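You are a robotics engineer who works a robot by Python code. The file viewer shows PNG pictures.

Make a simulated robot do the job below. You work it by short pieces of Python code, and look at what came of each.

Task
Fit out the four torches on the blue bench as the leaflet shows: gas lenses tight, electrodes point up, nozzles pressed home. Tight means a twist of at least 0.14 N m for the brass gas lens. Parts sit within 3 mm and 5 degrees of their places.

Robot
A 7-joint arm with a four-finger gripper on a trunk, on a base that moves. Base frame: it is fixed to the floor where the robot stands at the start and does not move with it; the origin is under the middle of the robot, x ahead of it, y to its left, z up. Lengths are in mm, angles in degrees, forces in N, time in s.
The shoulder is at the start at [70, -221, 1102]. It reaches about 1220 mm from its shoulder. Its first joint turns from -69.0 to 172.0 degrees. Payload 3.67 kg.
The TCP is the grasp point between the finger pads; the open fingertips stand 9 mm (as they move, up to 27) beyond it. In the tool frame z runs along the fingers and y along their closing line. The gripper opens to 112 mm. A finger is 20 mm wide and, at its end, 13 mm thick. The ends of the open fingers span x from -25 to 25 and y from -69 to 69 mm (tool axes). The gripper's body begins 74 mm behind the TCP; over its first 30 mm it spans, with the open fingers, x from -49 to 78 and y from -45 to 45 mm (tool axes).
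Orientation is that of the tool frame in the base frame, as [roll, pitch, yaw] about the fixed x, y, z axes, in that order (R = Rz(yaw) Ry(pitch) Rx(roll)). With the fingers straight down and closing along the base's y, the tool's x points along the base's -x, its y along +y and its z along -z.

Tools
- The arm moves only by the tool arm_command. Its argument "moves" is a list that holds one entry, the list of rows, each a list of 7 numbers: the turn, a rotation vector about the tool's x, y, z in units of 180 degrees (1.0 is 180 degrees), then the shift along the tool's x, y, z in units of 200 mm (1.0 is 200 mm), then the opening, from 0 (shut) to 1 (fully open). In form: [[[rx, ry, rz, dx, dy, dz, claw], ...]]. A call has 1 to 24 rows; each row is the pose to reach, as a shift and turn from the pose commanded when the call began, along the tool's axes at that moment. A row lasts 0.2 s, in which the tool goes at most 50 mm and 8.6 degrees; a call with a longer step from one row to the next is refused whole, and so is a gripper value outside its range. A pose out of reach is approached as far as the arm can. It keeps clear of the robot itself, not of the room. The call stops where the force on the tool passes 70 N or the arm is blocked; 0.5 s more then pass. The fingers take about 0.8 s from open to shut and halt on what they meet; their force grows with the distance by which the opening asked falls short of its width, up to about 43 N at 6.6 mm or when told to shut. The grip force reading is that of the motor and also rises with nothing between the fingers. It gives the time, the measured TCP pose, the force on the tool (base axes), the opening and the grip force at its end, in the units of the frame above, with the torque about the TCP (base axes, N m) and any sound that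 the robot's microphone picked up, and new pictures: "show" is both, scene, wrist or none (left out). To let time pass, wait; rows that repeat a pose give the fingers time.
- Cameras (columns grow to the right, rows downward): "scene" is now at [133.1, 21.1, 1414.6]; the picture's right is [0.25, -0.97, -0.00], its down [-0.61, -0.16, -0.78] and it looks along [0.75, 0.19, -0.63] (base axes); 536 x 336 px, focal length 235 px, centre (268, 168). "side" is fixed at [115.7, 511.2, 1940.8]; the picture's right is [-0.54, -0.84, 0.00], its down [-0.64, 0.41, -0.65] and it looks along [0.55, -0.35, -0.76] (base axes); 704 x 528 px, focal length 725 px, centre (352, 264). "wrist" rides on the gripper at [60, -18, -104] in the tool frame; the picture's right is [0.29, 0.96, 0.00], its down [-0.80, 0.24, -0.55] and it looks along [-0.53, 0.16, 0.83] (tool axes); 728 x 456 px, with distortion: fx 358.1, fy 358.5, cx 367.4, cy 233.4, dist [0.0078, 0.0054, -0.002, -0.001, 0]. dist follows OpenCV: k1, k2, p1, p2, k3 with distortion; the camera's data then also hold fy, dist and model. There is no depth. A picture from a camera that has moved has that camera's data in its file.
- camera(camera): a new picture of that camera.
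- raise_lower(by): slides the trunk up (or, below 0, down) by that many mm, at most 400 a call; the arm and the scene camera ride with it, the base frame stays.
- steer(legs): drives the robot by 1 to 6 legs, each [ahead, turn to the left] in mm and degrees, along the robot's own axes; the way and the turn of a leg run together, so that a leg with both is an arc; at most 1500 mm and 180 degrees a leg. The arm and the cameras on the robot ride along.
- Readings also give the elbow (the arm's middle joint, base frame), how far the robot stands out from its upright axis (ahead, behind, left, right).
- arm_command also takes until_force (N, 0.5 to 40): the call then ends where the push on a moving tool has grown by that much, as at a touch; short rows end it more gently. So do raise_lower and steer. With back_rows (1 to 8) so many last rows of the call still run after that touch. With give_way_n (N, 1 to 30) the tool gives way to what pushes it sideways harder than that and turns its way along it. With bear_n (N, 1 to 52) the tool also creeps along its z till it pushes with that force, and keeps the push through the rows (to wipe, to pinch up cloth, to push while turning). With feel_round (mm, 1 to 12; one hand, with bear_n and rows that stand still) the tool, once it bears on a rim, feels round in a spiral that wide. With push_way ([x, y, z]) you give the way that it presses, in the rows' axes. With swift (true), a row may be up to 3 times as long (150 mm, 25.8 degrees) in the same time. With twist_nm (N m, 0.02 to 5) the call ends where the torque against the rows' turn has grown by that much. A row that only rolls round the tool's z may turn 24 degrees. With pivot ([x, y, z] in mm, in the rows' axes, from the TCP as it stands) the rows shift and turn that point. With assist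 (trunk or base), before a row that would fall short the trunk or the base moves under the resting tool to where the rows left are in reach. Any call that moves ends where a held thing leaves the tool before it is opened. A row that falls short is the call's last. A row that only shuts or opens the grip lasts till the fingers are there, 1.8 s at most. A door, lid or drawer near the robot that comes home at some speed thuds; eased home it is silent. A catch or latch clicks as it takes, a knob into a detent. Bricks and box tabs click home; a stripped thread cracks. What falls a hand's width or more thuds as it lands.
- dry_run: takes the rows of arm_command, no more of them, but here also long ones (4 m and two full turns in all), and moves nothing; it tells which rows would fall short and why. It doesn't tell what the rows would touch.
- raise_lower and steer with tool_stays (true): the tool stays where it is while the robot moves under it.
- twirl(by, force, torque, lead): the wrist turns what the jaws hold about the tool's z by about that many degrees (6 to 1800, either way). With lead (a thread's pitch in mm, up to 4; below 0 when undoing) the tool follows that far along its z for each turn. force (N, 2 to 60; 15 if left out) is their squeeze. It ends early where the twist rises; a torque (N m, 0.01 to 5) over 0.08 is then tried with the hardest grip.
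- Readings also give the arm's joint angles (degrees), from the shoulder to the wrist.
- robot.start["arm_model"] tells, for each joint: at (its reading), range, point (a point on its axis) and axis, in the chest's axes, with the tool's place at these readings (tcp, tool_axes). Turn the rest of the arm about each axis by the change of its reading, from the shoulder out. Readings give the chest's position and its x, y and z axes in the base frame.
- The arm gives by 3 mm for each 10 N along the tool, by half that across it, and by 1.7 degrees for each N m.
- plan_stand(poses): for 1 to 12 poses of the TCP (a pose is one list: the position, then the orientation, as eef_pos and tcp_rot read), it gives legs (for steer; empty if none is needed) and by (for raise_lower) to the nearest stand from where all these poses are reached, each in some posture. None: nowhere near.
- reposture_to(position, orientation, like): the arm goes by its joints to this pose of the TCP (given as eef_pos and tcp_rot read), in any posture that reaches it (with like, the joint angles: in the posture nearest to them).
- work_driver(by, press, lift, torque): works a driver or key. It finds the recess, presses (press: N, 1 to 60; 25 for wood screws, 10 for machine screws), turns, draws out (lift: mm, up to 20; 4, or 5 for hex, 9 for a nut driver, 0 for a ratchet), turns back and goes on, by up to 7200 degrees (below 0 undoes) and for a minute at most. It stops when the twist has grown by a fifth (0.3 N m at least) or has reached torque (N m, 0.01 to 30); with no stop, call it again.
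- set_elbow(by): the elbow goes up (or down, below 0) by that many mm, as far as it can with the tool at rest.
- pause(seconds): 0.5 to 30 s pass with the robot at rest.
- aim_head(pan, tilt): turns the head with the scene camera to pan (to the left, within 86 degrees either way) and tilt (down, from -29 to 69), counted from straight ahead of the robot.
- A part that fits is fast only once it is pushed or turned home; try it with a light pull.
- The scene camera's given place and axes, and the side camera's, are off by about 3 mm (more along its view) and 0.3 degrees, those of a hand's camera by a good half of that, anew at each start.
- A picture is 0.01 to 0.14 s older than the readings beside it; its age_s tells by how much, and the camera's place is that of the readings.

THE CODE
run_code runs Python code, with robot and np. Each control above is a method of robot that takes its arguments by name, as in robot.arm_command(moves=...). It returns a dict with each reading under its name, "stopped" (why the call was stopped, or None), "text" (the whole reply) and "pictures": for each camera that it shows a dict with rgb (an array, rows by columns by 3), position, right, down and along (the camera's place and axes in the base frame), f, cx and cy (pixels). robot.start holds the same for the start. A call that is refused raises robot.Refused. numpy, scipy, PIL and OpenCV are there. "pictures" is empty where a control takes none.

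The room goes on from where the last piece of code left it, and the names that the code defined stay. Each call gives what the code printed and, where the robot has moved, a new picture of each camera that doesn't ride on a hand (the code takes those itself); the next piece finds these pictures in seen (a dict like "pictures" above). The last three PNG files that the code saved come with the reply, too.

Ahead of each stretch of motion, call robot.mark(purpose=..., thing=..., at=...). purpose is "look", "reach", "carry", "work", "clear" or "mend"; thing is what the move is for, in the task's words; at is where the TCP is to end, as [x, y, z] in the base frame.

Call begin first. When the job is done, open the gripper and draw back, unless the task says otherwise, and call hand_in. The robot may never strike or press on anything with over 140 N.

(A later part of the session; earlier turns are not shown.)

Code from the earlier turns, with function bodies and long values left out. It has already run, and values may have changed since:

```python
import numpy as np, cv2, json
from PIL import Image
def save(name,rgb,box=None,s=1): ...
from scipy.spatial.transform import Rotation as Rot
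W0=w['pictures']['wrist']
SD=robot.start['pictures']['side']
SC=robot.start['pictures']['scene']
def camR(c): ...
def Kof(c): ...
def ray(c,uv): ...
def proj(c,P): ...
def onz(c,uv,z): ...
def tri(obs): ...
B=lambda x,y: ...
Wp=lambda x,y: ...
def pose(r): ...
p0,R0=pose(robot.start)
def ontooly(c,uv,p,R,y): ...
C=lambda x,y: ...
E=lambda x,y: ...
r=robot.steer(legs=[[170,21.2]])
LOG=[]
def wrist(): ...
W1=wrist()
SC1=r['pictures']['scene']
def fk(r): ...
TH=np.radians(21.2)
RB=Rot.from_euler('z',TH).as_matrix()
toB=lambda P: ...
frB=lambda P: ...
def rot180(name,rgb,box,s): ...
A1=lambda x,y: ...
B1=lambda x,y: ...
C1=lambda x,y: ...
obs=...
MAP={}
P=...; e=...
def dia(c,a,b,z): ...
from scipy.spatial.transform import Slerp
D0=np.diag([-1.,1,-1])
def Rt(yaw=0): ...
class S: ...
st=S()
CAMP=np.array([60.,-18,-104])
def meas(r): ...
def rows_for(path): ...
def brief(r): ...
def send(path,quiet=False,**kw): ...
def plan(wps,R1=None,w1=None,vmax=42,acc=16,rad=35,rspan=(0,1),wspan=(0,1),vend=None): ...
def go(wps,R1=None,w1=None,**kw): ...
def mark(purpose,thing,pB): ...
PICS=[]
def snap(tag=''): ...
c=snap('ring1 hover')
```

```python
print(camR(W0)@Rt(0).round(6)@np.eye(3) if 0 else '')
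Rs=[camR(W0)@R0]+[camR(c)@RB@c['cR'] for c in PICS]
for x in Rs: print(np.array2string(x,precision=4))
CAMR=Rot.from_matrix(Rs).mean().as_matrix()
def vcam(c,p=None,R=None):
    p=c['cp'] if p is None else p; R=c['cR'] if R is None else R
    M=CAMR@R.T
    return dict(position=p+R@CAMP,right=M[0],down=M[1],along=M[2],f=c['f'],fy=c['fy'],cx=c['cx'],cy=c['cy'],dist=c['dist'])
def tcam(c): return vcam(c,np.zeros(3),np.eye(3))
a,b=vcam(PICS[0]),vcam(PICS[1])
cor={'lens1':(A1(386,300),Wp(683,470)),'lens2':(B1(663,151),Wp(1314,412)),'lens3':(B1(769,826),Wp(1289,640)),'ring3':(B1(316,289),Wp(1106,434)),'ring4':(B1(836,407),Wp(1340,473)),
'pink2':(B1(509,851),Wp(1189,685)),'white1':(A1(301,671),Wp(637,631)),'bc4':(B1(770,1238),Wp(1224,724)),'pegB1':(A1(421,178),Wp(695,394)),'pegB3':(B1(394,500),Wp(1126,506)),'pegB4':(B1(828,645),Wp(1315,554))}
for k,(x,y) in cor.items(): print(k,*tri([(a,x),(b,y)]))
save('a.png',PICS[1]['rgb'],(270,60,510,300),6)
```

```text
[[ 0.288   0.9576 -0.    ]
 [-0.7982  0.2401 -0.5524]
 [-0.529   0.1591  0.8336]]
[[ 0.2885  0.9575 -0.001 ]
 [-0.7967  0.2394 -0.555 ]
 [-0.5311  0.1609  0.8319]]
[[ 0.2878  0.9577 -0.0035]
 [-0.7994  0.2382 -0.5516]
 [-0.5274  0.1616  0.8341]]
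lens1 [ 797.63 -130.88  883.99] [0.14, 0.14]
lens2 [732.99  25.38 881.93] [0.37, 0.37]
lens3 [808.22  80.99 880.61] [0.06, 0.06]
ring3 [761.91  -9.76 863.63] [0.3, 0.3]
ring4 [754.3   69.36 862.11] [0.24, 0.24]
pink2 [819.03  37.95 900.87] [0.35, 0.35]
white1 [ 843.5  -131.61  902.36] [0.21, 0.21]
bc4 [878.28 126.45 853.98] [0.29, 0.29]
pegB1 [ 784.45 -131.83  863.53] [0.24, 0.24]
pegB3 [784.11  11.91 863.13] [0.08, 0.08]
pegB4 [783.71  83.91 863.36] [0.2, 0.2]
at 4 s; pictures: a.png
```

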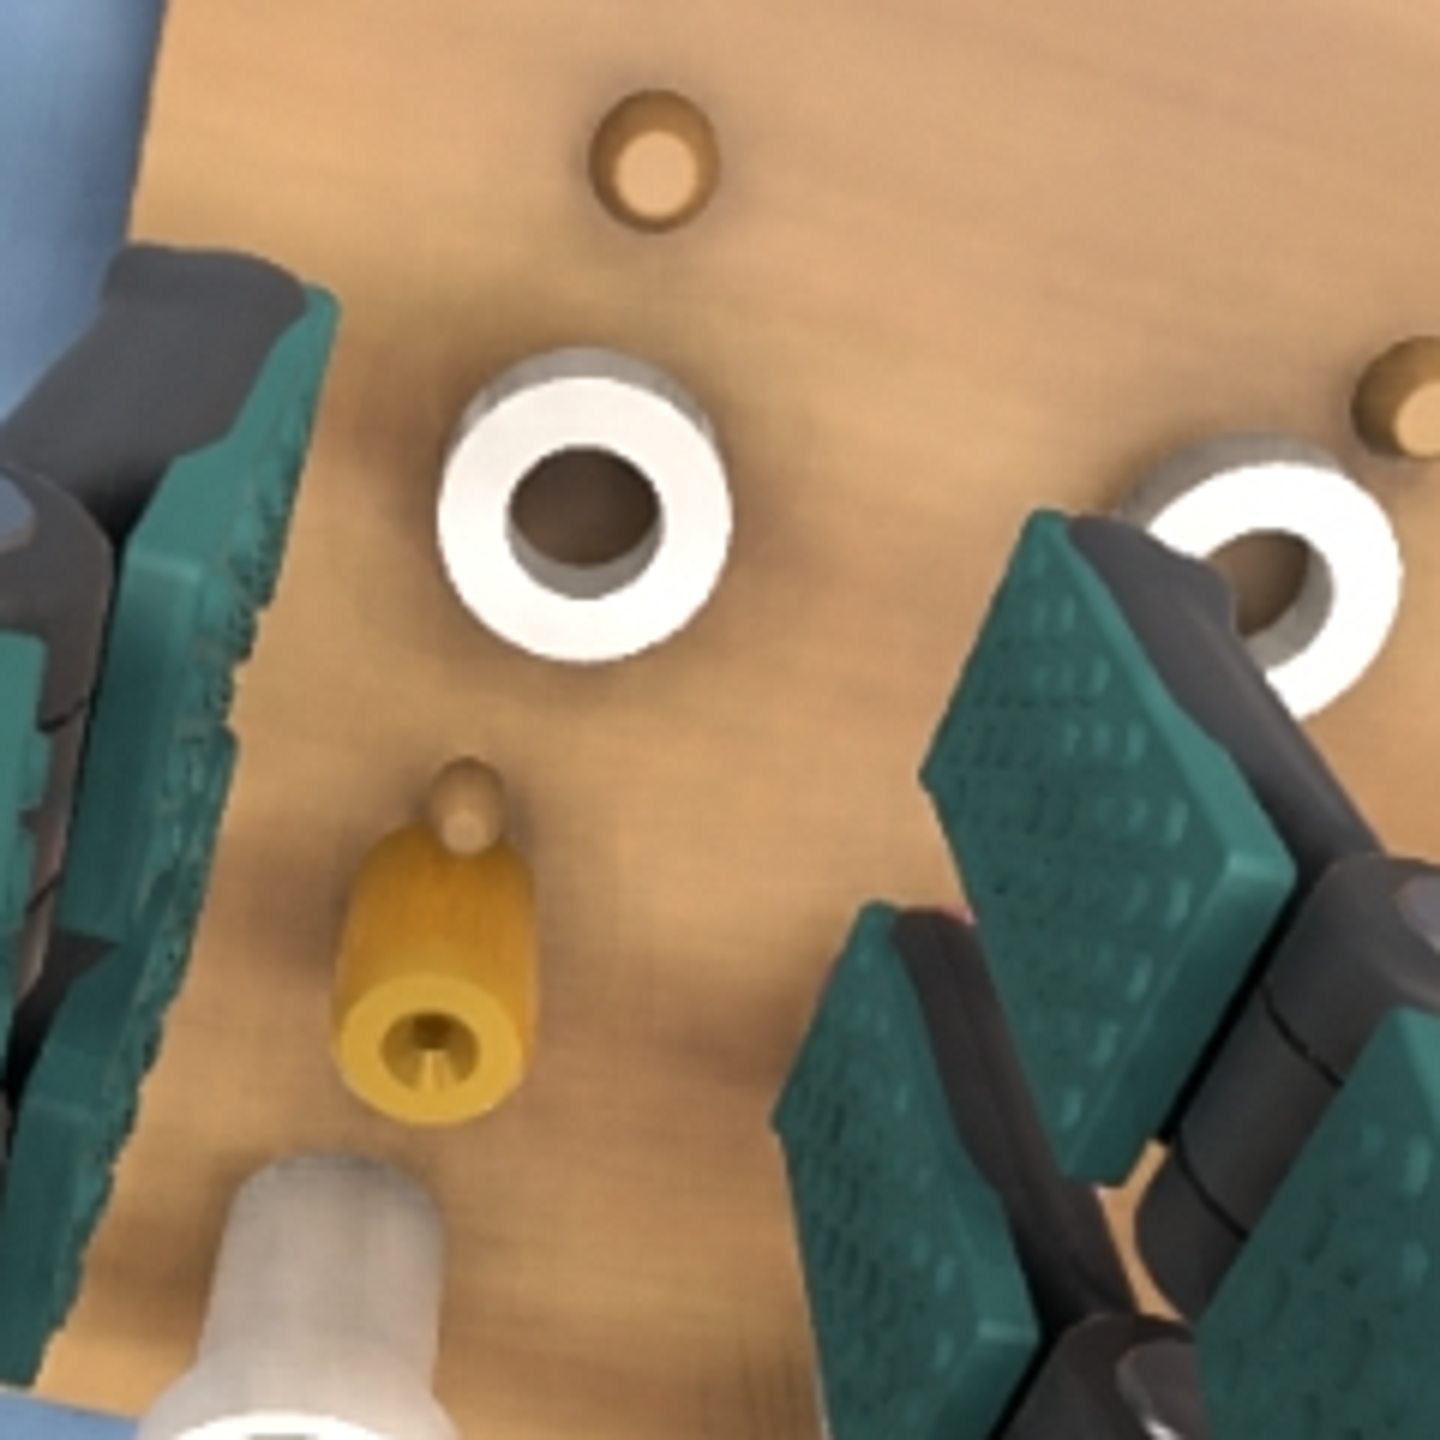

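```python
from scipy.optimize import least_squares
from scipy.ndimage import map_coordinates, gaussian_filter
def rays(c,uv):
    p=cv2.undistortPoints(np.array(uv,float).reshape(-1,1,2),Kof(c),np.array(c['dist'],float))[:,0]
    return np.c_[p,np.ones(len(p))]@camR(c)
def samp(img,uv):
    return np.stack([map_coordinates(img[...,k].astype(float),[uv[:,1],uv[:,0]],order=3,mode='nearest') for k in range(img.shape[2])],-1)
def edges(cam,img,C,rad,ang,win=1.5,sign=0,wts=None):
    # edge points of a level circle: strongest colour step along each radius
    rr=np.linspace(rad-win,rad+win,int(win*2/0.08)+1); out=[];stg=[]
    P=np.array(C)[None,None]+rr[None,:,None]*np.stack([np.cos(ang),np.sin(ang),0*ang],-1)[:,None,:]
    uv=proj(cam,P.reshape(-1,3)); v=samp(img,uv).reshape(len(ang),len(rr),-1); uv=uv.reshape(len(ang),len(rr),2)
    g=np.gradient(gaussian_filter(v,(0,2,0)),axis=1)
    g=np.linalg.norm(g,axis=2) if sign==0 else sign*(g@(np.ones(3)/3 if wts is None else np.array(wts)))
    for i in range(len(ang)):
        k=np.argmax(g[i,1:-1])+1; out.append(uv[i,k]); stg.append(g[i,k])
    return np.array(out),np.array(stg)
def fitc(cam,img,C,rad,arcs=((0,360),),win=1.5,sign=0,fixr=False,wts=None,it=3):
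    C=np.array(C,float); ang=np.radians(np.concatenate([np.arange(a,b,5.) for a,b in arcs]))
    for i in range(it):
        uv,stg=edges(cam,img,C,rad,ang,win if i==0 else min(win,0.8),sign,wts)
        v=rays(cam,uv); o=cam['position']; P=o+v*((C[2]-o[2])/v[:,2])[:,None]
        f=lambda x:np.linalg.norm(P[:,:2]-x[:2],axis=1)-(rad if fixr else x[2])
        s=least_squares(f,[C[0],C[1],rad],loss='cauchy',f_scale=0.2); C[:2]=s.x[:2]
        if not fixr: rad=s.x[2]
    return C,round(float(rad),2),round(float(np.median(np.abs(s.fun))),3),uv
c=PICS[1]; b=vcam(c); Z=lambda x,y:(270+x/6-.5,60+y/6-.5)
C0=onz(b,Z(585,520),863.5)
print(fitc(b,c['rgb'],C0,13,sign=-1)[:3],fitc(b,c['rgb'],C0,6.8,sign=1)[:3])
t=tcam(c)
def ony(cam,uv,y):
    o,v=ray(cam,uv);return o+v*(y-o[1])/v[1]
def onx(cam,uv,x):
    o,v=ray(cam,uv);return o+v*(x-o[0])/v[0]
for q in [(1035,511),(919,772),(865,905),(772,1120),(1228,862),(1066,1175)]: print('R',ony(t,Z(*q),22.15))
for q in [(341,305),(238,735)]: print('L',onx(t,Z(*q),25 if q[1]<400 else -5))
t0=tcam(PICS[0])
for q in [(424,183),(418,303),(414,362),(411,450)]: print('L0',ony(t0,Wp(*q),-56))
for q in [(1080,377),(1023,467),(997,507),(952,578)]: print('R0',ony(t0,Wp(*q),56))
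```

```text
(array([ 752.79, -129.48,  863.5 ]), 13.04, 0.076) (array([ 752.76, -129.48,  863.5 ]), 7.0, 0.078)
R [23.67 22.15 25.41]
R [ 4.55 22.15 26.3 ]
R [-5.8  22.15 25.69]
R [-25.12  22.15  25.91]
R [ 24.53  22.15 -21.11]
R [  6.9   22.15 -21.46]
L [ 25.   -21.72  19.8 ]
L [ -5.   -22.11  24.45]
L0 [ 22.96 -56.    10.87]
L0 [  3.18 -56.    11.07]
L0 [ -7.84 -56.    10.71]
L0 [-27.44 -56.    11.76]
R0 [23.58 56.    9.13]
R0 [ 3.84 56.    9.26]
R0 [-6.21 56.    9.52]
R0 [-25.93  56.     9.68]
at 4 s; pictures: none, as the robot has not moved
```

```python
CAMP=np.array([61,-18.3,-104.4])
b=vcam(PICS[1]); C0=onz(b,Z(585,520),864); Cr=fitc(b,PICS[1]['rgb'],C0,13,sign=-1)[0]; print(Cr)
mark('reach','white insulator ring',[Cr[0],Cr[1],883.5])
path=plan([[Cr[0],Cr[1],905],[Cr[0],Cr[1],883.5]],w1=36,acc=12)
path+= [(path[-1][0],path[-1][1],19.5)]
r=send(path)
c=snap('ring1 gripped'); save('w.png',c['rgb'],None,2)
```

```text
[ 751.76 -129.78  864.  ]
t 6.4 cmd [ 751.76 -129.78  883.5 ] meas [ 752.62 -129.74  885.1 ] drot [-0.  -0.1 -0. ] F [-0.51  1.16  3.5 ] T [0.05 0.04 0.  ] w 22.2 g 12.4 j7 18.4 stop None ["joints allow a turn about the tool's z of: [50.0, -250.0]"]
pic 2 ring1 gripped cam in cmd tool [  60.96  -16.1  -105.4 ]
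at 6 s; pictures: scene, side, w.png
```

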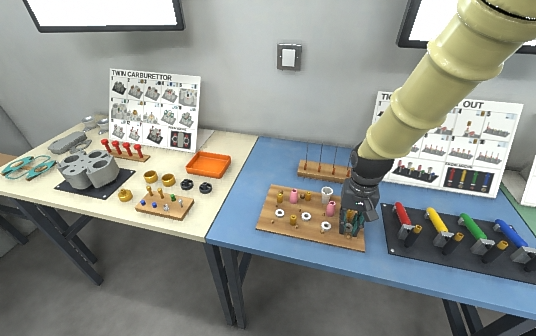

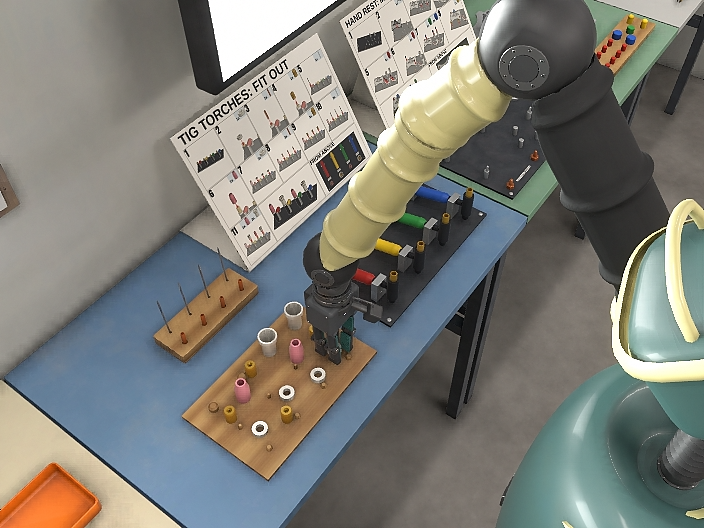

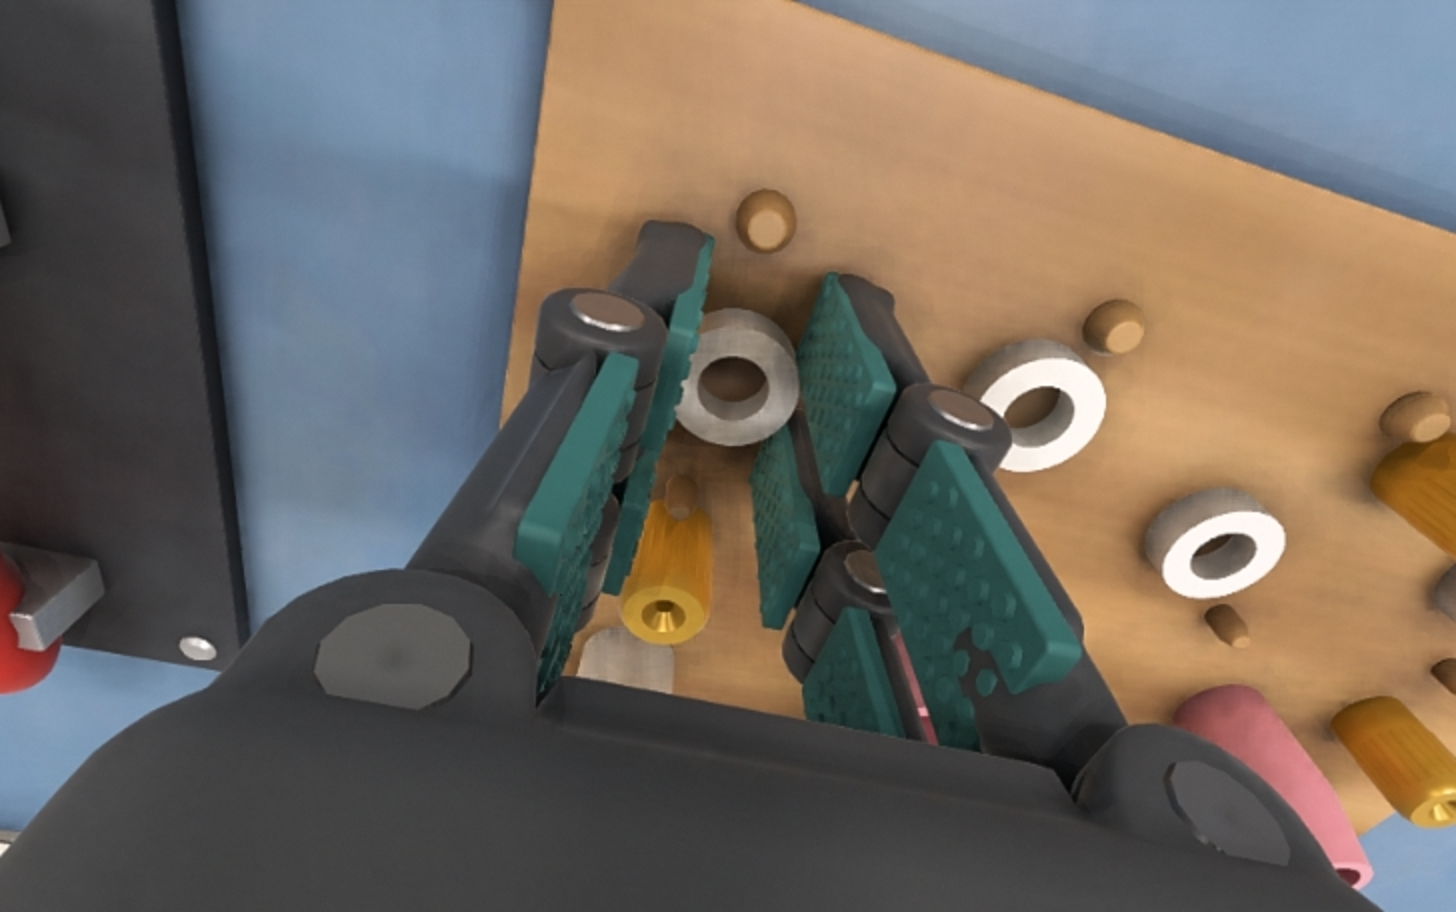

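```python
c=PICS[2]; cam=vcam(c)
def overlay(name,c,cam,circs,box,s):
    im=cv2.resize(c['rgb'][box[1]:box[3],box[0]:box[2]],None,fx=s,fy=s,interpolation=cv2.INTER_CUBIC).copy()
    for C,rad in circs:
        a=np.radians(np.arange(0,360,10)); uv=proj(cam,np.array(C)+rad*np.c_[np.cos(a),np.sin(a),0*a])
        for q in np.vstack([uv,proj(cam,C)]): cv2.circle(im,(int((q[0]+.5-box[0])*s),int((q[1]+.5-box[1])*s)),1,(0,255,0),-1)
    Image.fromarray(im).save(name)
for z in (862,864,866):
    C0=onz(cam,Wp(732,387),z)
    o=fitc(cam,c['rgb'],C0,13,arcs=((-50,60),),sign=-1); i=fitc(cam,c['rgb'],C0,7,sign=1)
    print(z,o[:3],i[:3],c['cR'].T@(i[0]-c['cp']))
a=vcam(PICS[1])
for k,(x,y) in {'lens1':(Wp(683,470),Wp(662,615)),'ring3':(Wp(1106,434),Wp(1223,556)),'pegA1':(Z(657,175),Wp(765,230)),'screw':(Wp(312,523),Wp(197,648))}.items(): print(k,*tri([(a,x),(cam,y)]))
overlay('a.png',c,cam,[(i[0],7),(i[0],13)],(310,100,450,240),8)
# stubs from side + first wrist view + scene
G=lambda x,y:(360+x/10-.5,175+y/10-.5); Hh=lambda x,y:(380+x/9-.5,190+y/9-.5); J=lambda x,y:(180+x/7-.5,180+y/7-.5)
for k,o in {'red':[(SD,G(338,981)),(W0,J(1233,341)),(SC1,Hh(347,334))],'yel':[(SD,G(609,682)),(W0,J(662,381)),(SC1,Hh(727,406))],'grn':[(SD,G(863,402)),(W0,J(111,427)),(SC1,Hh(1124,482))],
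 'clampFL':[(SD,G(175,1112)),(W0,J(1339,329))],'clampBL':[(SD,G(117,1083)),(W0,J(1343,394))],'screw':[(SD,B(719,438)),(W0,Wp(780,552)),(SC1,Hh(40,137))],'redbase':[(SD,G(335,1050)),(W0,J(1237,285))]}.items():
    P,e=tri(o);print(k,toB(P),e)
```

```text
862 (array([ 753.19, -129.65,  862.  ]), 13.03, 0.069) (array([ 753.2 , -129.66,  862.  ]), 7.06, 0.005) [-1.44  0.12 21.5 ]
864 (array([ 752.2 , -129.93,  864.  ]), 12.84, 0.071) (array([ 752.21, -129.95,  864.  ]), 6.95, 0.003) [-0.45 -0.17 19.5 ]
866 (array([ 751.17, -130.24,  866.  ]), 12.65, 0.069) (array([ 751.22, -130.25,  866.  ]), 6.84, 0.005) [ 0.54 -0.47 17.5 ]
lens1 [ 800.77 -130.91  878.33] [0.27, 0.27]
ring3 [763.05  -7.15 859.82] [0.22, 0.22]
pegA1 [ 723.71 -132.05  855.26] [0.33, 0.33]
screw [ 880.23 -247.14  848.33] [0.06, 0.06]
red [ 725.71 -276.12  950.58] [3.31, 2.81, 5.02]
yel [ 724.66 -363.85  952.54] [3.31, 2.09, 4.06]
grn [ 723.4  -449.17  955.52] [4.45, 0.74, 3.92]
clampFL [ 748.48 -263.71  912.06] [1.37, 1.37]
clampBL [ 761.89 -263.93  911.06] [0.93, 0.93]
screw [ 869.88 -241.6   862.63] [3.58, 3.68, 5.61]
redbase [ 724.46 -278.03  933.93] [0.74, 0.74]
at 6 s; pictures: a.png
```

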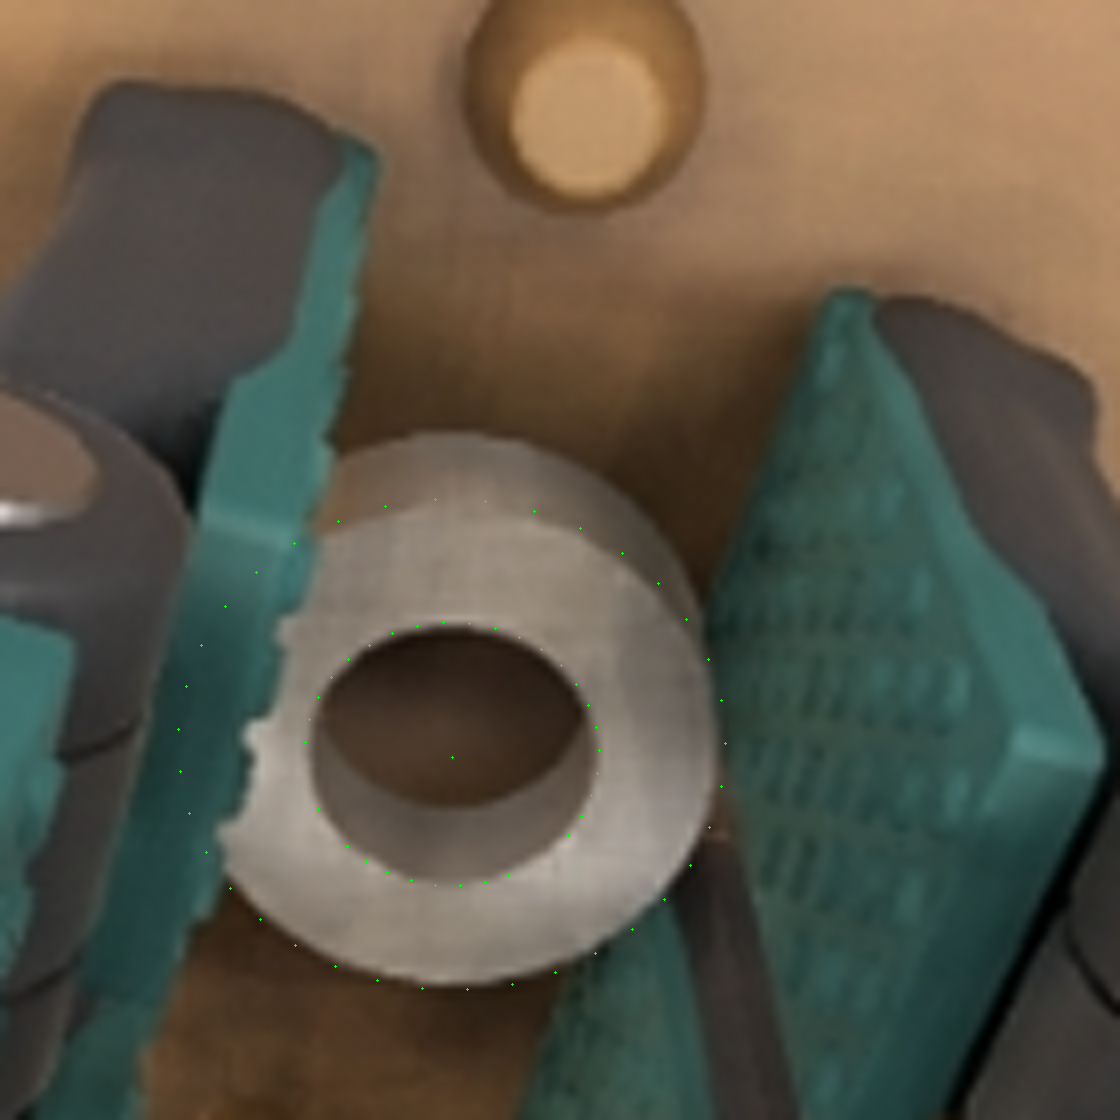

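```python
mark('carry','white insulator ring',[725,-277,962])
go([[751.8,-129.8,960],[738,-200,1040]],rad=60)
c=snap('ring1 on way'); save('a.png',c['rgb'],None,2)
go([[725,-277,1040]])
c=snap('ring1 above red'); save('w.png',c['rgb'],None,2)
```

```text
t 8.1 cmd [ 738. -200. 1040.] meas [ 737.02 -200.92 1040.9 ] drot [ 0.1 -0.2  0. ] F [-0.12 -0.6  -0.6 ] T [ 0.01 -0.01 -0.02] w 22.2 g 12.0 j7 14.0 stop None ["joints allow a turn about the tool's z of: [80.0, -240.0]"]
pic 3 ring1 on way cam in cmd tool [  59.69  -18.16 -105.3 ]
t 9.4 cmd [ 725. -277. 1040.] meas [ 724.95 -277.11 1040.2 ] drot [ 0.1 -0.1  0. ] F [ 0.4   0.49 -0.3 ] T [ 0.01 -0.    0.04] w 22.2 g 12.1 j7 9.3 stop None ["joints allow a turn about the tool's z of: [100.0, -230.0]"]
pic 4 ring1 above red cam in cmd tool [  58.91  -16.65 -103.4 ]
at 9 s; pictures: scene, side, a.png, w.png
```

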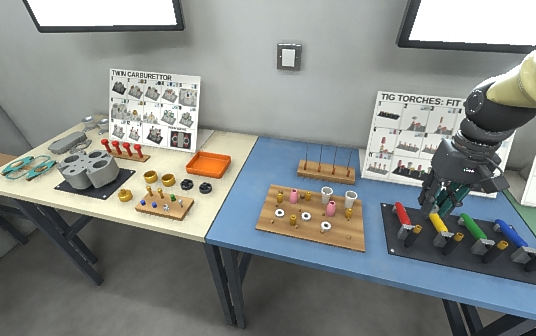

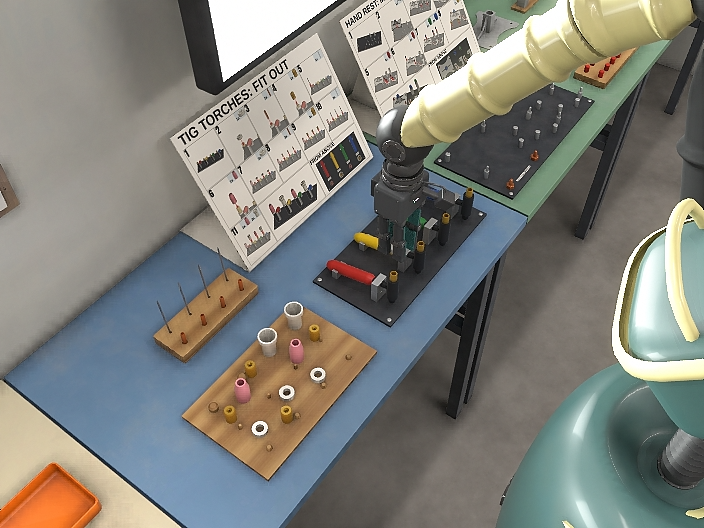

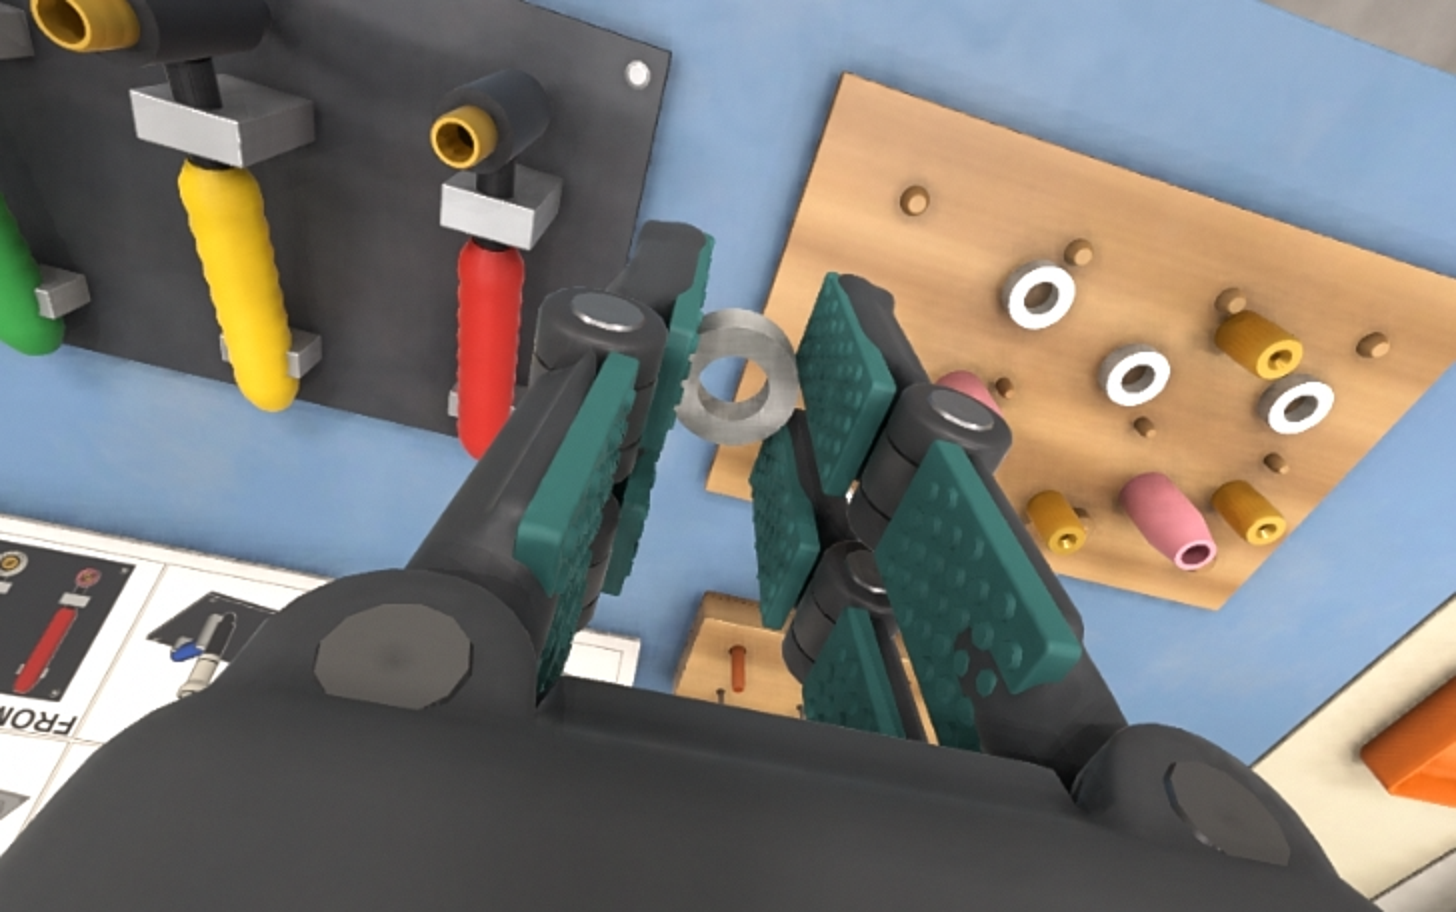

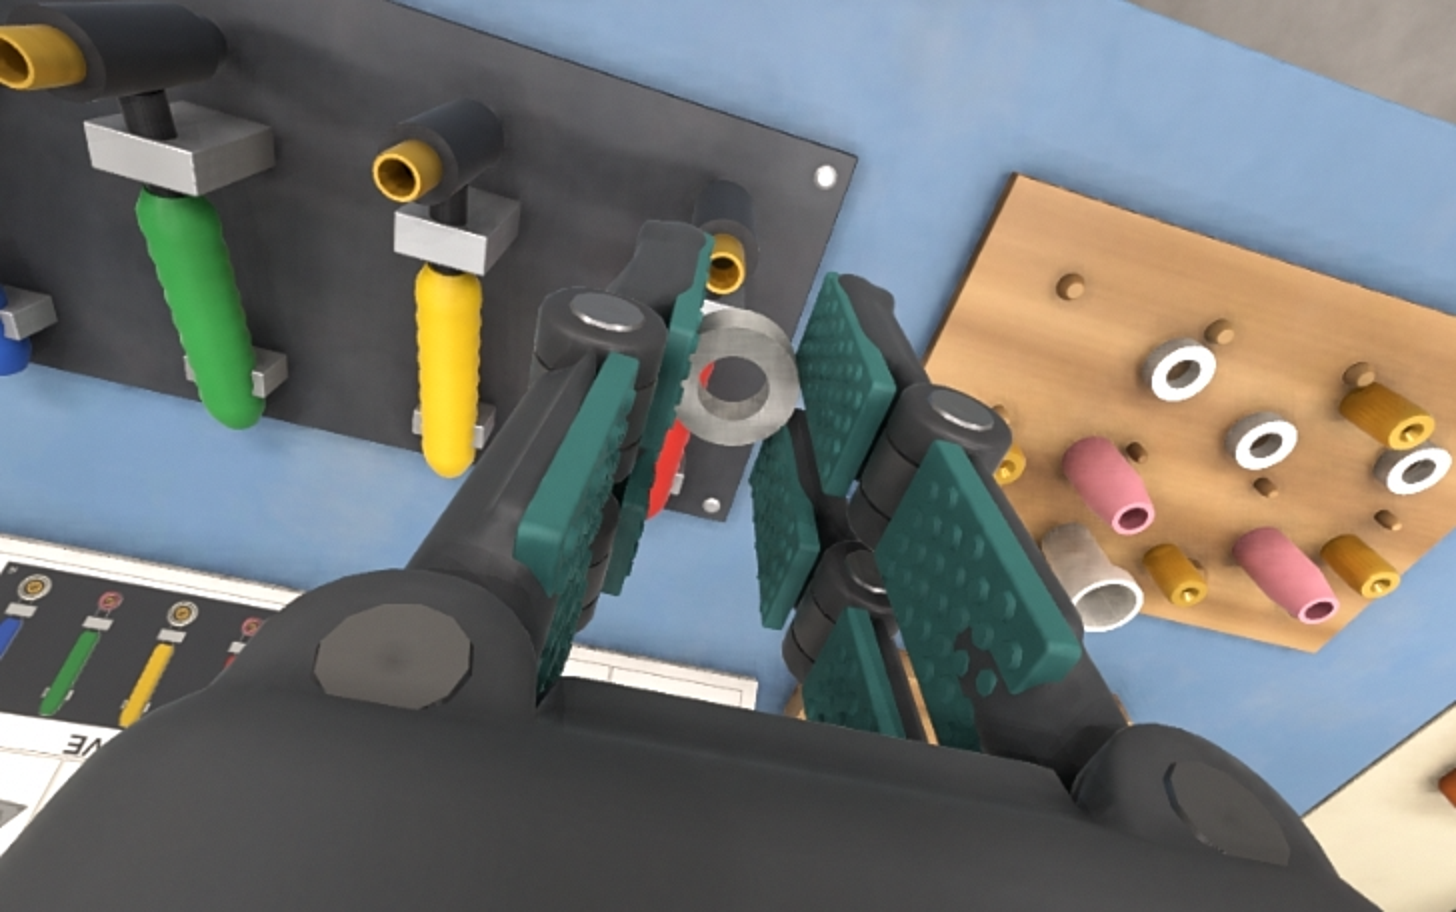

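```python
c3,c4=PICS[3],PICS[4]; a,b=vcam(c3),vcam(c4)
for k,(x,y) in {'red':((456,143),(722,272)),'yel':((58,20),(398,177)),'screw':((637,74),(826,176)),'clampY':((242,167),(485,274)),'clampY2':((131,92),(396,212)),'ring2':((1041,296),(1183,373)),'ring3':((1137,378),(1266,444)),'lens2':((1280,358),(1411,429)),'bc':((845,73),(1016,173))}.items():
    print(k,*tri([(a,Wp(*x)),(b,Wp(*y))]))
for z in (944,948,952):
    for nm,cam,c,uv,arcs in [('red3',a,c3,(456,143),((-100,100),)),('red4',b,c4,(722,272),((0,100),)),('yel4',b,c4,(398,177),((-150,30),))]:
        C0=onz(cam,Wp(*uv),z)
        o=fitc(cam,c['rgb'],C0,6.3,arcs=arcs,sign=-1,win=1,wts=(1,.5,-1)); i=fitc(cam,c['rgb'],C0,4.8,arcs=((0,360),) if nm!='red4' else ((-30,210),),sign=1,win=1)
        print(z,nm,o[:3],i[:3])
save('a.png',c3['rgb'],(200,25,290,130),10)
save('b.png',c4['rgb'],(330,80,420,230),8)
```

```text
red [ 730.79 -279.13  937.63] [0.11, 0.11]
yel [ 730.44 -369.38  940.99] [0.36, 0.36]
screw [ 711.16 -244.35  851.44] [0.21, 0.21]
clampY [ 767.98 -354.78  898.91] [0.26, 0.26]
clampY2 [ 755.89 -385.42  897.47] [0.17, 0.17]
ring2 [740.49 -68.61 861.76] [0.13, 0.13]
ring3 [761.35  -8.76 861.  ] [0.23, 0.23]
lens2 [732.8   31.55 874.83] [0.36, 0.36]
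bc [ 689.67 -172.16  845.47] [0.13, 0.13]
944 red3 (array([ 729.25, -277.42,  944.  ]), 6.03, 0.027) (array([ 729.29, -277.48,  944.  ]), 4.74, 0.003)
944 red4 (array([ 728.65, -279.56,  944.  ]), 6.39, 0.009) (array([ 728.98, -279.37,  944.  ]), 4.76, 0.073)
944 yel4 (array([ 729.26, -368.31,  944.  ]), 6.16, 0.011) (array([ 729.44, -368.49,  944.  ]), 4.79, 0.003)
948 red3 (array([ 728.2 , -276.25,  948.  ]), 5.91, 0.026) (array([ 728.25, -276.3 ,  948.  ]), 4.65, 0.001)
948 red4 (array([ 727.38, -279.85,  948.  ]), 6.23, 0.007) (array([ 727.68, -279.68,  948.  ]), 4.66, 0.011)
948 yel4 (array([ 727.96, -366.86,  948.  ]), 6.04, 0.011) (array([ 728.12, -367.03,  948.  ]), 4.69, 0.002)
952 red3 (array([ 727.16, -275.06,  952.  ]), 5.79, 0.029) (array([ 727.2 , -275.12,  952.  ]), 4.55, 0.005)
952 red4 (array([ 726.08, -280.2 ,  952.  ]), 6.13, 0.005) (array([ 726.38, -280.01,  952.  ]), 4.57, 0.072)
952 yel4 (array([ 726.65, -365.41,  952.  ]), 5.89, 0.021) (array([ 726.82, -365.57,  952.  ]), 4.6, 0.004)
at 9 s; pictures: a.png, b.png
```

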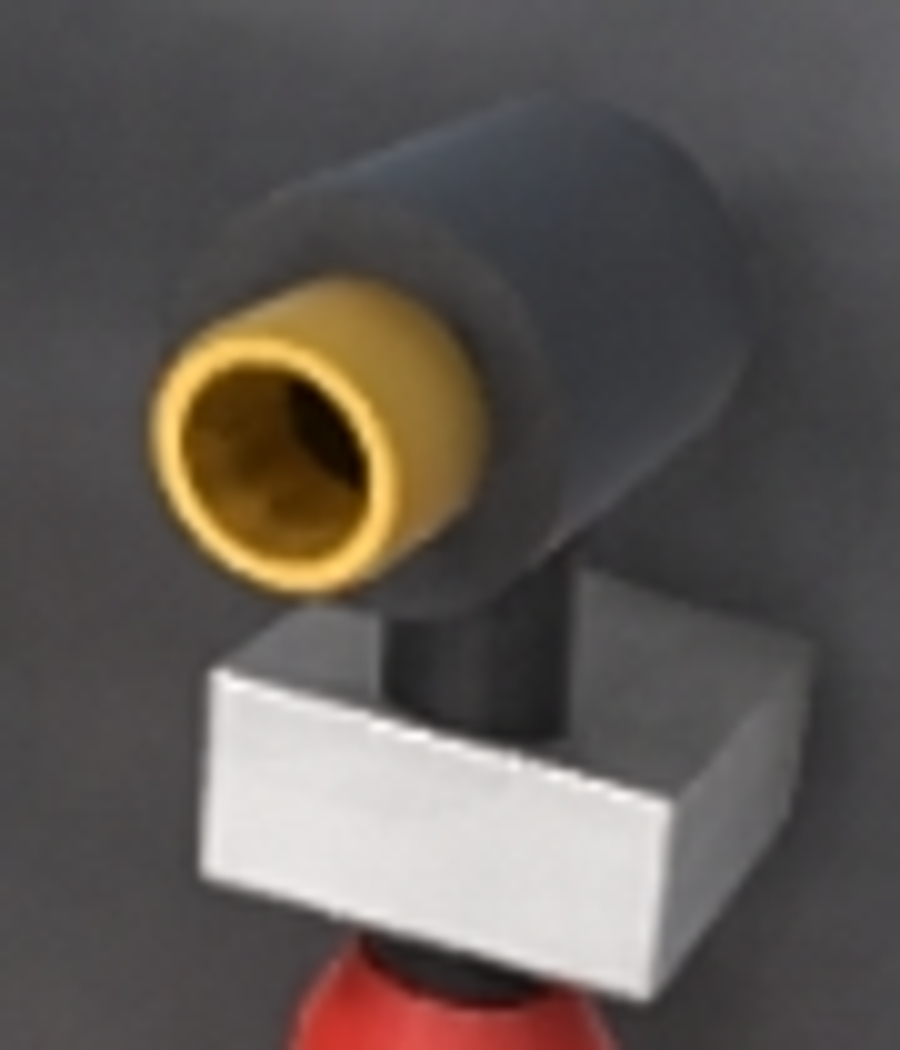

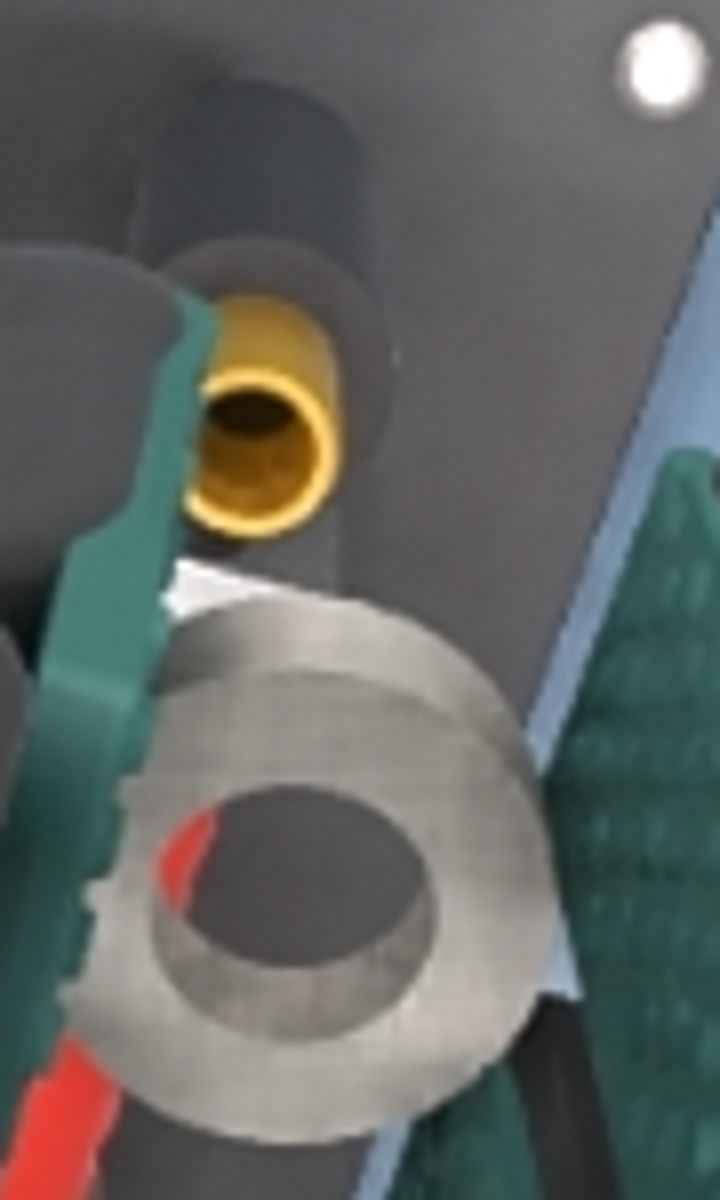

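```python
W0.update(cp=toB([635.2,-27.8,1165.4]),cR=RB.T@D0,w=112,tag='W0')
# feature types: z guess, radius, sign, weights
TY={'ring':(863.5,7.0,1,None),'lens':(882,4.5,1,None),'pink':(901.5,6.0,1,None),'white':(901.5,14.5,1,None),'stub':(944,4.75,1,None),'pegA':(861,3.3,-1,None),'screw':(858,4.2,-1,None)}
man={ -1:{'ring1':(949,403),'ring2':(1047,381),'ring4':(1267,385),'lens1':(948,480),'lens2':(1222,372),'lens3':(1276,467),'white1':(945,553),'stub1':(712,457),'stub2':(550,469),'screw1':(767,355),'screw2':(780,552),'bc1':(880,311),'bc2':(1395,269),'bc3':(873,550)},
0:{'ring3':(850,83),'ring4':(999,116),'lens1':(590,86),'lens2':(949,43),'lens3':(980,236),'lens4':(807,247),'pink1':(699,123),'pink2':(905,243),'white1':(566,192),'white2':(707,236),'bc3':(498,213),'bc4':(980,354),'pegA4':(1056,55)},
1:{'ring1':(735,293),'ring3':(1106,434),'ring4':(1340,473),'lens1':(683,470),'lens2':(1314,412),'lens3':(1289,640),'pink2':(1189,685),'white1':(637,631),'bc4':(1224,724),'pegA1':(759,178),'pegA2':(1016,259),'screw2':(312,523)},
2:{'ring3':(1223,556),'lens1':(662,615),'pegA1':(767,230),'pegA2':(1125,336),'screw2':(197,648),'ring2':(1043,415)},
3:{'ring2':(1041,296),'ring3':(1137,378),'ring4':(1300,407),'lens2':(1280,358),'lens3':(1267,528),'lens4':(1067,538),'pink2':(1195,554),'stub1':(456,143),'stub2':(58,20),'screw1':(637,74),'bc1':(845,73),'bc3':(705,491),'bc4':(1218,611),'pegA1':(916,205),'pegA2':(1083,257),'pegA4':(1379,349)},
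4:{'ring2':(1183,373),'ring3':(1266,444),'ring4':(1418,470),'lens2':(1411,429),'lens3':(1381,583),'lens4':(1189,592),'pink1':(1133,517),'pink2':(1319,608),'stub1':(722,272),'stub2':(398,177),'screw1':(826,176),'screw2':(711,505),'bc1':(1016,173),'bc4':(1315,654),'pegA1':(1073,291),'pegA2':(1224,336)}}
def getpic(i): return W0 if i==-1 else PICS[i]
OBS=[]
for i,d in man.items():
    c=getpic(i); cam=vcam(c)
    for k,uv in d.items():
        ty=k[:-1]
        if ty in TY:
            z,rad,sg,wt=TY[ty]; C0=onz(cam,Wp(*uv),z)
            arcs=((-30,210),) if (i,k)==(4,'stub1') else ((0,360),)
            C,rr,e,_=fitc(cam,c['rgb'],C0,rad,arcs=arcs,sign=sg,win=1.6)
            q=proj(cam,C); d_=np.linalg.norm(q-np.array(Wp(*uv)))
            print(i,k,C,rr,e,round(d_,2))
            if d_<1.5: OBS.append((i,k,q,0.15 if ty in('ring','stub','white','pink') else 0.3))
            else: OBS.append((i,k,np.array(Wp(*uv)),0.7))
        else: OBS.append((i,k,np.array(Wp(*uv)),0.6))
```

```text
-1 ring1 [ 750.61 -129.89  863.5 ] 6.69 0.123 1.32
-1 ring2 [740.22 -69.21 863.5 ] 6.83 0.06 1.72
-1 ring4 [753.21  68.65 863.5 ] 6.76 0.093 0.74
-1 lens1 [ 797.36 -130.97  882.  ] 4.49 0.12 0.91
-1 lens2 [732.37  25.5  882.  ] 4.43 0.07 1.54
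-1 lens3 [805.04  79.64 882.  ] 3.5 0.107 1.35
-1 white1 [ 843.28 -132.5   901.5 ] 13.96 0.062 1.56
-1 stub1 [ 727.5  -279.24  944.  ] 4.57 0.072 0.93
-1 stub2 [ 727.66 -368.37  944.  ] 4.41 0.094 0.43
-1 screw1 [ 708.66 -244.59  858.  ] 3.91 0.081 0.52
-1 screw2 [ 869.54 -244.21  858.  ] 4.3 0.08 0.18
0 ring3 [761.06  -9.54 863.5 ] 6.82 0.083 0.39
0 ring4 [753.26  68.92 863.5 ] 6.77 0.085 0.41
0 lens1 [ 797.07 -131.45  882.  ] 4.48 0.077 0.05
0 lens2 [731.77  25.43 882.  ] 4.31 0.081 0.39
0 lens3 [807.12  80.66 882.  ] 4.31 0.082 0.23
0 lens4 [839.09  -5.56 882.  ] 4.42 0.079 0.54
0 pink1 [794.85 -77.59 901.5 ] 5.9 0.081 0.44
0 pink2 [817.78  37.97 901.5 ] 5.88 0.08 0.4
0 white1 [ 844.05 -132.13  901.5 ] 13.99 0.079 1.19
0 white2 [843.74 -59.87 901.5 ] 13.89 0.08 0.49
0 pegA4 [720.82  83.8  861.  ] 3.25 0.006 0.27
1 ring1 [ 751.89 -129.74  863.5 ] 7.01 0.078 0.89
1 ring3 [761.97  -9.5  863.5 ] 6.93 0.081 0.95
1 ring4 [754.05  68.51 863.5 ] 6.91 0.077 1.41
1 lens1 [ 798.53 -130.87  882.  ] 4.58 0.077 0.45
1 lens2 [732.78  25.71 882.  ] 4.52 0.075 0.82
1 lens3 [807.94  80.84 882.  ] 4.53 0.06 1.91
1 pink2 [818.4   37.94 901.5 ] 5.91 0.078 0.96
1 white1 [ 845.26 -131.65  901.5 ] 14.08 0.071 1.62
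1 pegA1 [ 722.52 -132.32  861.  ] 3.32 0.001 0.22
1 pegA2 [722.15 -60.49 861.  ] 3.24 0.002 1.01
1 screw2 [ 871.66 -242.18  858.  ] 4.38 0.067 0.91
2 ring3 [761.4  -11.11 863.5 ] 6.91 0.063 0.45
2 lens1 [ 797.38 -131.37  882.  ] 4.51 0.07 0.98
2 pegA1 [ 722.25 -132.72  861.  ] 3.29 0.04 0.2
2 pegA2 [721.91 -61.51 861.  ] 3.21 0.079 0.72
2 screw2 [ 867.51 -240.19  858.  ] 4.31 0.084 0.73
2 ring2 [741.13 -69.81 863.5 ] 6.96 0.01 2.91
3 ring2 [740.84 -68.77 863.5 ] 6.82 0.08 1.27
3 ring3 [761.13  -9.79 863.5 ] 6.84 0.08 0.82
3 ring4 [753.48  67.88 863.5 ] 6.79 0.081 0.98
3 lens2 [732.43  25.43 882.  ] 4.43 0.069 1.03
3 lens3 [806.97  79.6  882.  ] 4.36 0.043 1.65
3 lens4 [838.76  -5.74 882.  ] 4.45 0.077 1.69
3 pink2 [817.34  36.91 901.5 ] 5.81 0.082 0.56
3 stub1 [ 729.29 -277.48  944.  ] 4.74 0.003 0.41
3 stub2 [ 729.69 -366.52  944.  ] 4.77 0.079 1.73
3 screw1 [ 710.14 -243.63  858.  ] 3.59 0.144 0.75
3 pegA1 [ 721.88 -132.06  861.  ] 3.27 0.078 0.77
3 pegA2 [721.53 -60.41 861.  ] 3.24 0.074 0.16
3 pegA4 [721.02  82.39 861.  ] 3.27 0.079 0.93
4 ring2 [740.64 -69.55 863.5 ] 6.84 0.082 0.64
4 ring3 [761.06 -10.66 863.5 ] 6.75 0.085 0.87
4 ring4 [753.08  67.01 863.5 ] 6.78 0.088 0.92
4 lens2 [732.1   24.71 882.  ] 4.44 0.055 2.01
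4 lens3 [806.96  78.84 882.  ] 4.43 0.156 1.49
4 lens4 [838.74  -6.39 882.  ] 4.56 0.157 1.39
4 pink1 [794.74 -78.1  901.5 ] 5.87 0.079 0.95
4 pink2 [817.18  36.11 901.5 ] 5.82 0.089 1.38
4 stub1 [ 728.98 -279.37  944.  ] 4.76 0.073 0.76
4 stub2 [ 729.43 -368.49  944.  ] 4.79 0.002 0.81
4 screw1 [ 709.86 -245.33  858.  ] 3.63 0.096 0.18
4 screw2 [ 870.91 -245.14  858.  ] 4.24 0.078 0.42
4 pegA1 [ 721.59 -133.03  861.  ] 3.19 0.074 1.08
4 pegA2 [721.32 -61.29 861.  ] 3.22 0.04 0.92
at 9 s; pictures: none, as the robot has not moved
```

```python
def bundle(OBS,sp=0.7,sr=0.15,verbose=True,loose={-1:4.0,2:1.5}):
    ids=sorted({o[0] for o in OBS}); ks=sorted({o[1] for o in OBS}); tys=sorted({k.rstrip('0123456789') for k in ks})
    z0={t:(TY[t][0] if t in TY else 854.5) for t in tys}
    xy0={}
    for i,k,q,s in OBS: xy0.setdefault(k,[]).append(onz(vcam(getpic(i)),q,z0[k.rstrip('0123456789')])[:2])
    x0=np.r_[np.zeros(6*len(ids)),np.zeros(5),[z0[t] for t in tys],np.concatenate([np.mean(xy0[k],0) for k in ks])]
    n=6*len(ids)
    def unpack(x):
        zs=dict(zip(tys,x[n+5:n+5+len(tys)])); xy=x[n+5+len(tys):].reshape(-1,2)
        return {k:np.r_[xy[j],zs[k.rstrip('0123456789')]] for j,k in enumerate(ks)}
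    def cams(x):
        out={}
        for j,i in enumerate(ids):
            c=getpic(i); R=Rot.from_rotvec(x[6*j+3:6*j+6],degrees=True).as_matrix()@c['cR']; p=c['cp']+x[6*j:6*j+3]
            M=CAMR@Rot.from_rotvec(x[n:n+3],degrees=True).as_matrix()@R.T
            out[i]=dict(position=p+R@CAMP,right=M[0],down=M[1],along=M[2],f=c['f'],fy=c['fy'],cx=c['cx']+x[n+3],cy=c['cy']+x[n+4],dist=c['dist'])
        return out
    by={i:[o for o in OBS if o[0]==i] for i in ids}
    def f(x):
        Pm=unpack(x);cs=cams(x);res=[]
        for i in ids:
            uv=np.atleast_2d(proj(cs[i],[Pm[o[1]] for o in by[i]]))
            res.append(((uv-np.array([o[2] for o in by[i]]))/np.array([o[3] for o in by[i]])[:,None]).ravel())
        for j,i in enumerate(ids): res+= [x[6*j:6*j+3]/loose.get(i,sp),x[6*j+3:6*j+6]/(sr*(2 if i in loose else 1))]
        res+=[x[n:n+3]/0.25,x[n+3:n+5]/0.5]
        return np.concatenate(res)
    s=least_squares(f,x0,loss='soft_l1',f_scale=2.0)
    Pm=unpack(s.x)
    if verbose:
        print('rms',np.sqrt(np.mean(s.fun**2)))
        for j,i in enumerate(ids): print(i,s.x[6*j:6*j+6])
        print('camrot,pp',s.x[n:n+5])
        for k in ks: print(k,Pm[k])
    return Pm,cams(s.x),s.x[n:n+5]
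Pm,CS,dx=bundle(OBS)
```

```text
rms 0.680501325582068
-1 [-0.64  1.3   0.21 -0.18 -0.01 -0.05]
0 [ 0.09  0.06 -0.3  -0.01 -0.05  0.06]
1 [-0.02  0.42 -0.21 -0.    0.12 -0.05]
2 [-0.08  0.86  1.13 -0.08 -0.07 -0.02]
3 [-0.11 -0.87  0.26  0.12 -0.06  0.02]
4 [ 0.07  0.05  0.01  0.03 -0.03 -0.02]
camrot,pp [ 0.21  0.17  0.    0.06 -0.01]
bc1 [ 690.14 -173.29  853.16]
bc2 [688.26 126.39 853.16]
bc3 [ 880.74 -172.29  853.16]
bc4 [879.93 129.75 853.16]
lens1 [ 798.67 -129.96  882.52]
lens2 [733.26  26.73 882.52]
lens3 [808.25  81.78 882.52]
lens4 [840.43  -4.16 882.52]
pegA1 [ 722.94 -131.25  860.87]
pegA2 [722.66 -59.16 860.87]
pegA4 [722.24  85.25 860.87]
pink1 [796.22 -76.28 901.88]
pink2 [819.14  39.22 901.88]
ring1 [ 752.23 -128.66  863.75]
ring2 [741.91 -67.67 863.75]
ring3 [762.57  -8.23 863.75]
ring4 [754.78  70.25 863.75]
screw1 [ 711.67 -243.42  853.94]
screw2 [ 875.65 -243.01  853.94]
stub1 [ 730.72 -278.29  941.18]
stub2 [ 731.04 -368.66  941.18]
white1 [ 846.05 -131.03  899.82]
white2 [845.72 -58.44 899.82]
at 9 s; pictures: none, as the robot has not moved
```

```python
CAMR=CAMR@Rot.from_rotvec(dx[:3],degrees=True).as_matrix()
def inhand(c,uv,zt,rad,**kw):
    cam=vcam(c,np.zeros(3),D0); C0=onz(cam,uv,-zt)
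    C,rr,e,_=fitc(cam,c['rgb'],C0,rad,**kw); return D0.T@C,rr,e
for zt in (19,20,21,22):
    print(inhand(c4,Wp(732,387),zt,7,sign=1),inhand(c4,Wp(732,387),zt,13,arcs=((-50,60),),sign=-1))
t0=tcam(PICS[0])
for q in [(424,183),(418,303),(414,362),(411,450)]: print('L0',ony(t0,Wp(*q),-56))
for q in [(1080,377),(1023,467),(997,507),(952,578)]: print('R0',ony(t0,Wp(*q),56))
# lower inner edge of ring bore
for zt in (28,29,30,31,32): print(inhand(c4,Wp(732,378),zt,7,arcs=((-50,50),),sign=1,fixr=True,win=1.2))
b=vcam(c4); print(fitc(b,c4['rgb'],[730.7,-278.3,941.2],4.8,arcs=((-30,210),),sign=1)[:3],fitc(b,c4['rgb'],[731,-368.6,941.2],4.8,sign=1)[:3])
```

```text
(array([-0.7,  0.3, 19. ]), 6.95, 0.006) (array([-0.8 ,  0.36, 19.  ]), 12.71, 0.053)
(array([-1.2 ,  0.45, 20.  ]), 7.0, 0.011) (array([-1.41,  0.55, 20.  ]), 12.72, 0.056)
(array([-1.7,  0.6, 21. ]), 7.06, 0.009) (array([-1.95,  0.7 , 21.  ]), 12.79, 0.06)
(array([-2.2 ,  0.75, 22.  ]), 7.12, 0.04) (array([-2.16,  0.76, 22.  ]), 13.18, 0.063)
L0 [ 23.49 -56.    10.87]
L0 [  3.63 -56.    11.02]
L0 [ -7.42 -56.    10.62]
L0 [-27.09 -56.    11.64]
R0 [24.3  56.    8.18]
R0 [ 4.59 56.    8.23]
R0 [-5.45 56.    8.46]
R0 [-25.12  56.     8.56]
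(array([-1.31,  0.5 , 28.  ]), 7.0, 0.038)
(array([-1.82,  0.69, 29.  ]), 7.0, 0.015)
(array([-2.36,  0.82, 30.  ]), 7.0, 0.016)
(array([-2.88,  0.97, 31.  ]), 7.0, 0.011)
(array([-3.41,  1.1 , 32.  ]), 7.0, 0.011)
(array([ 730.59, -278.38,  941.2 ]), 4.83, 0.073) (array([ 730.95, -368.74,  941.2 ]), 4.85, 0.003)
at 9 s; pictures: none, as the robot has not moved
```

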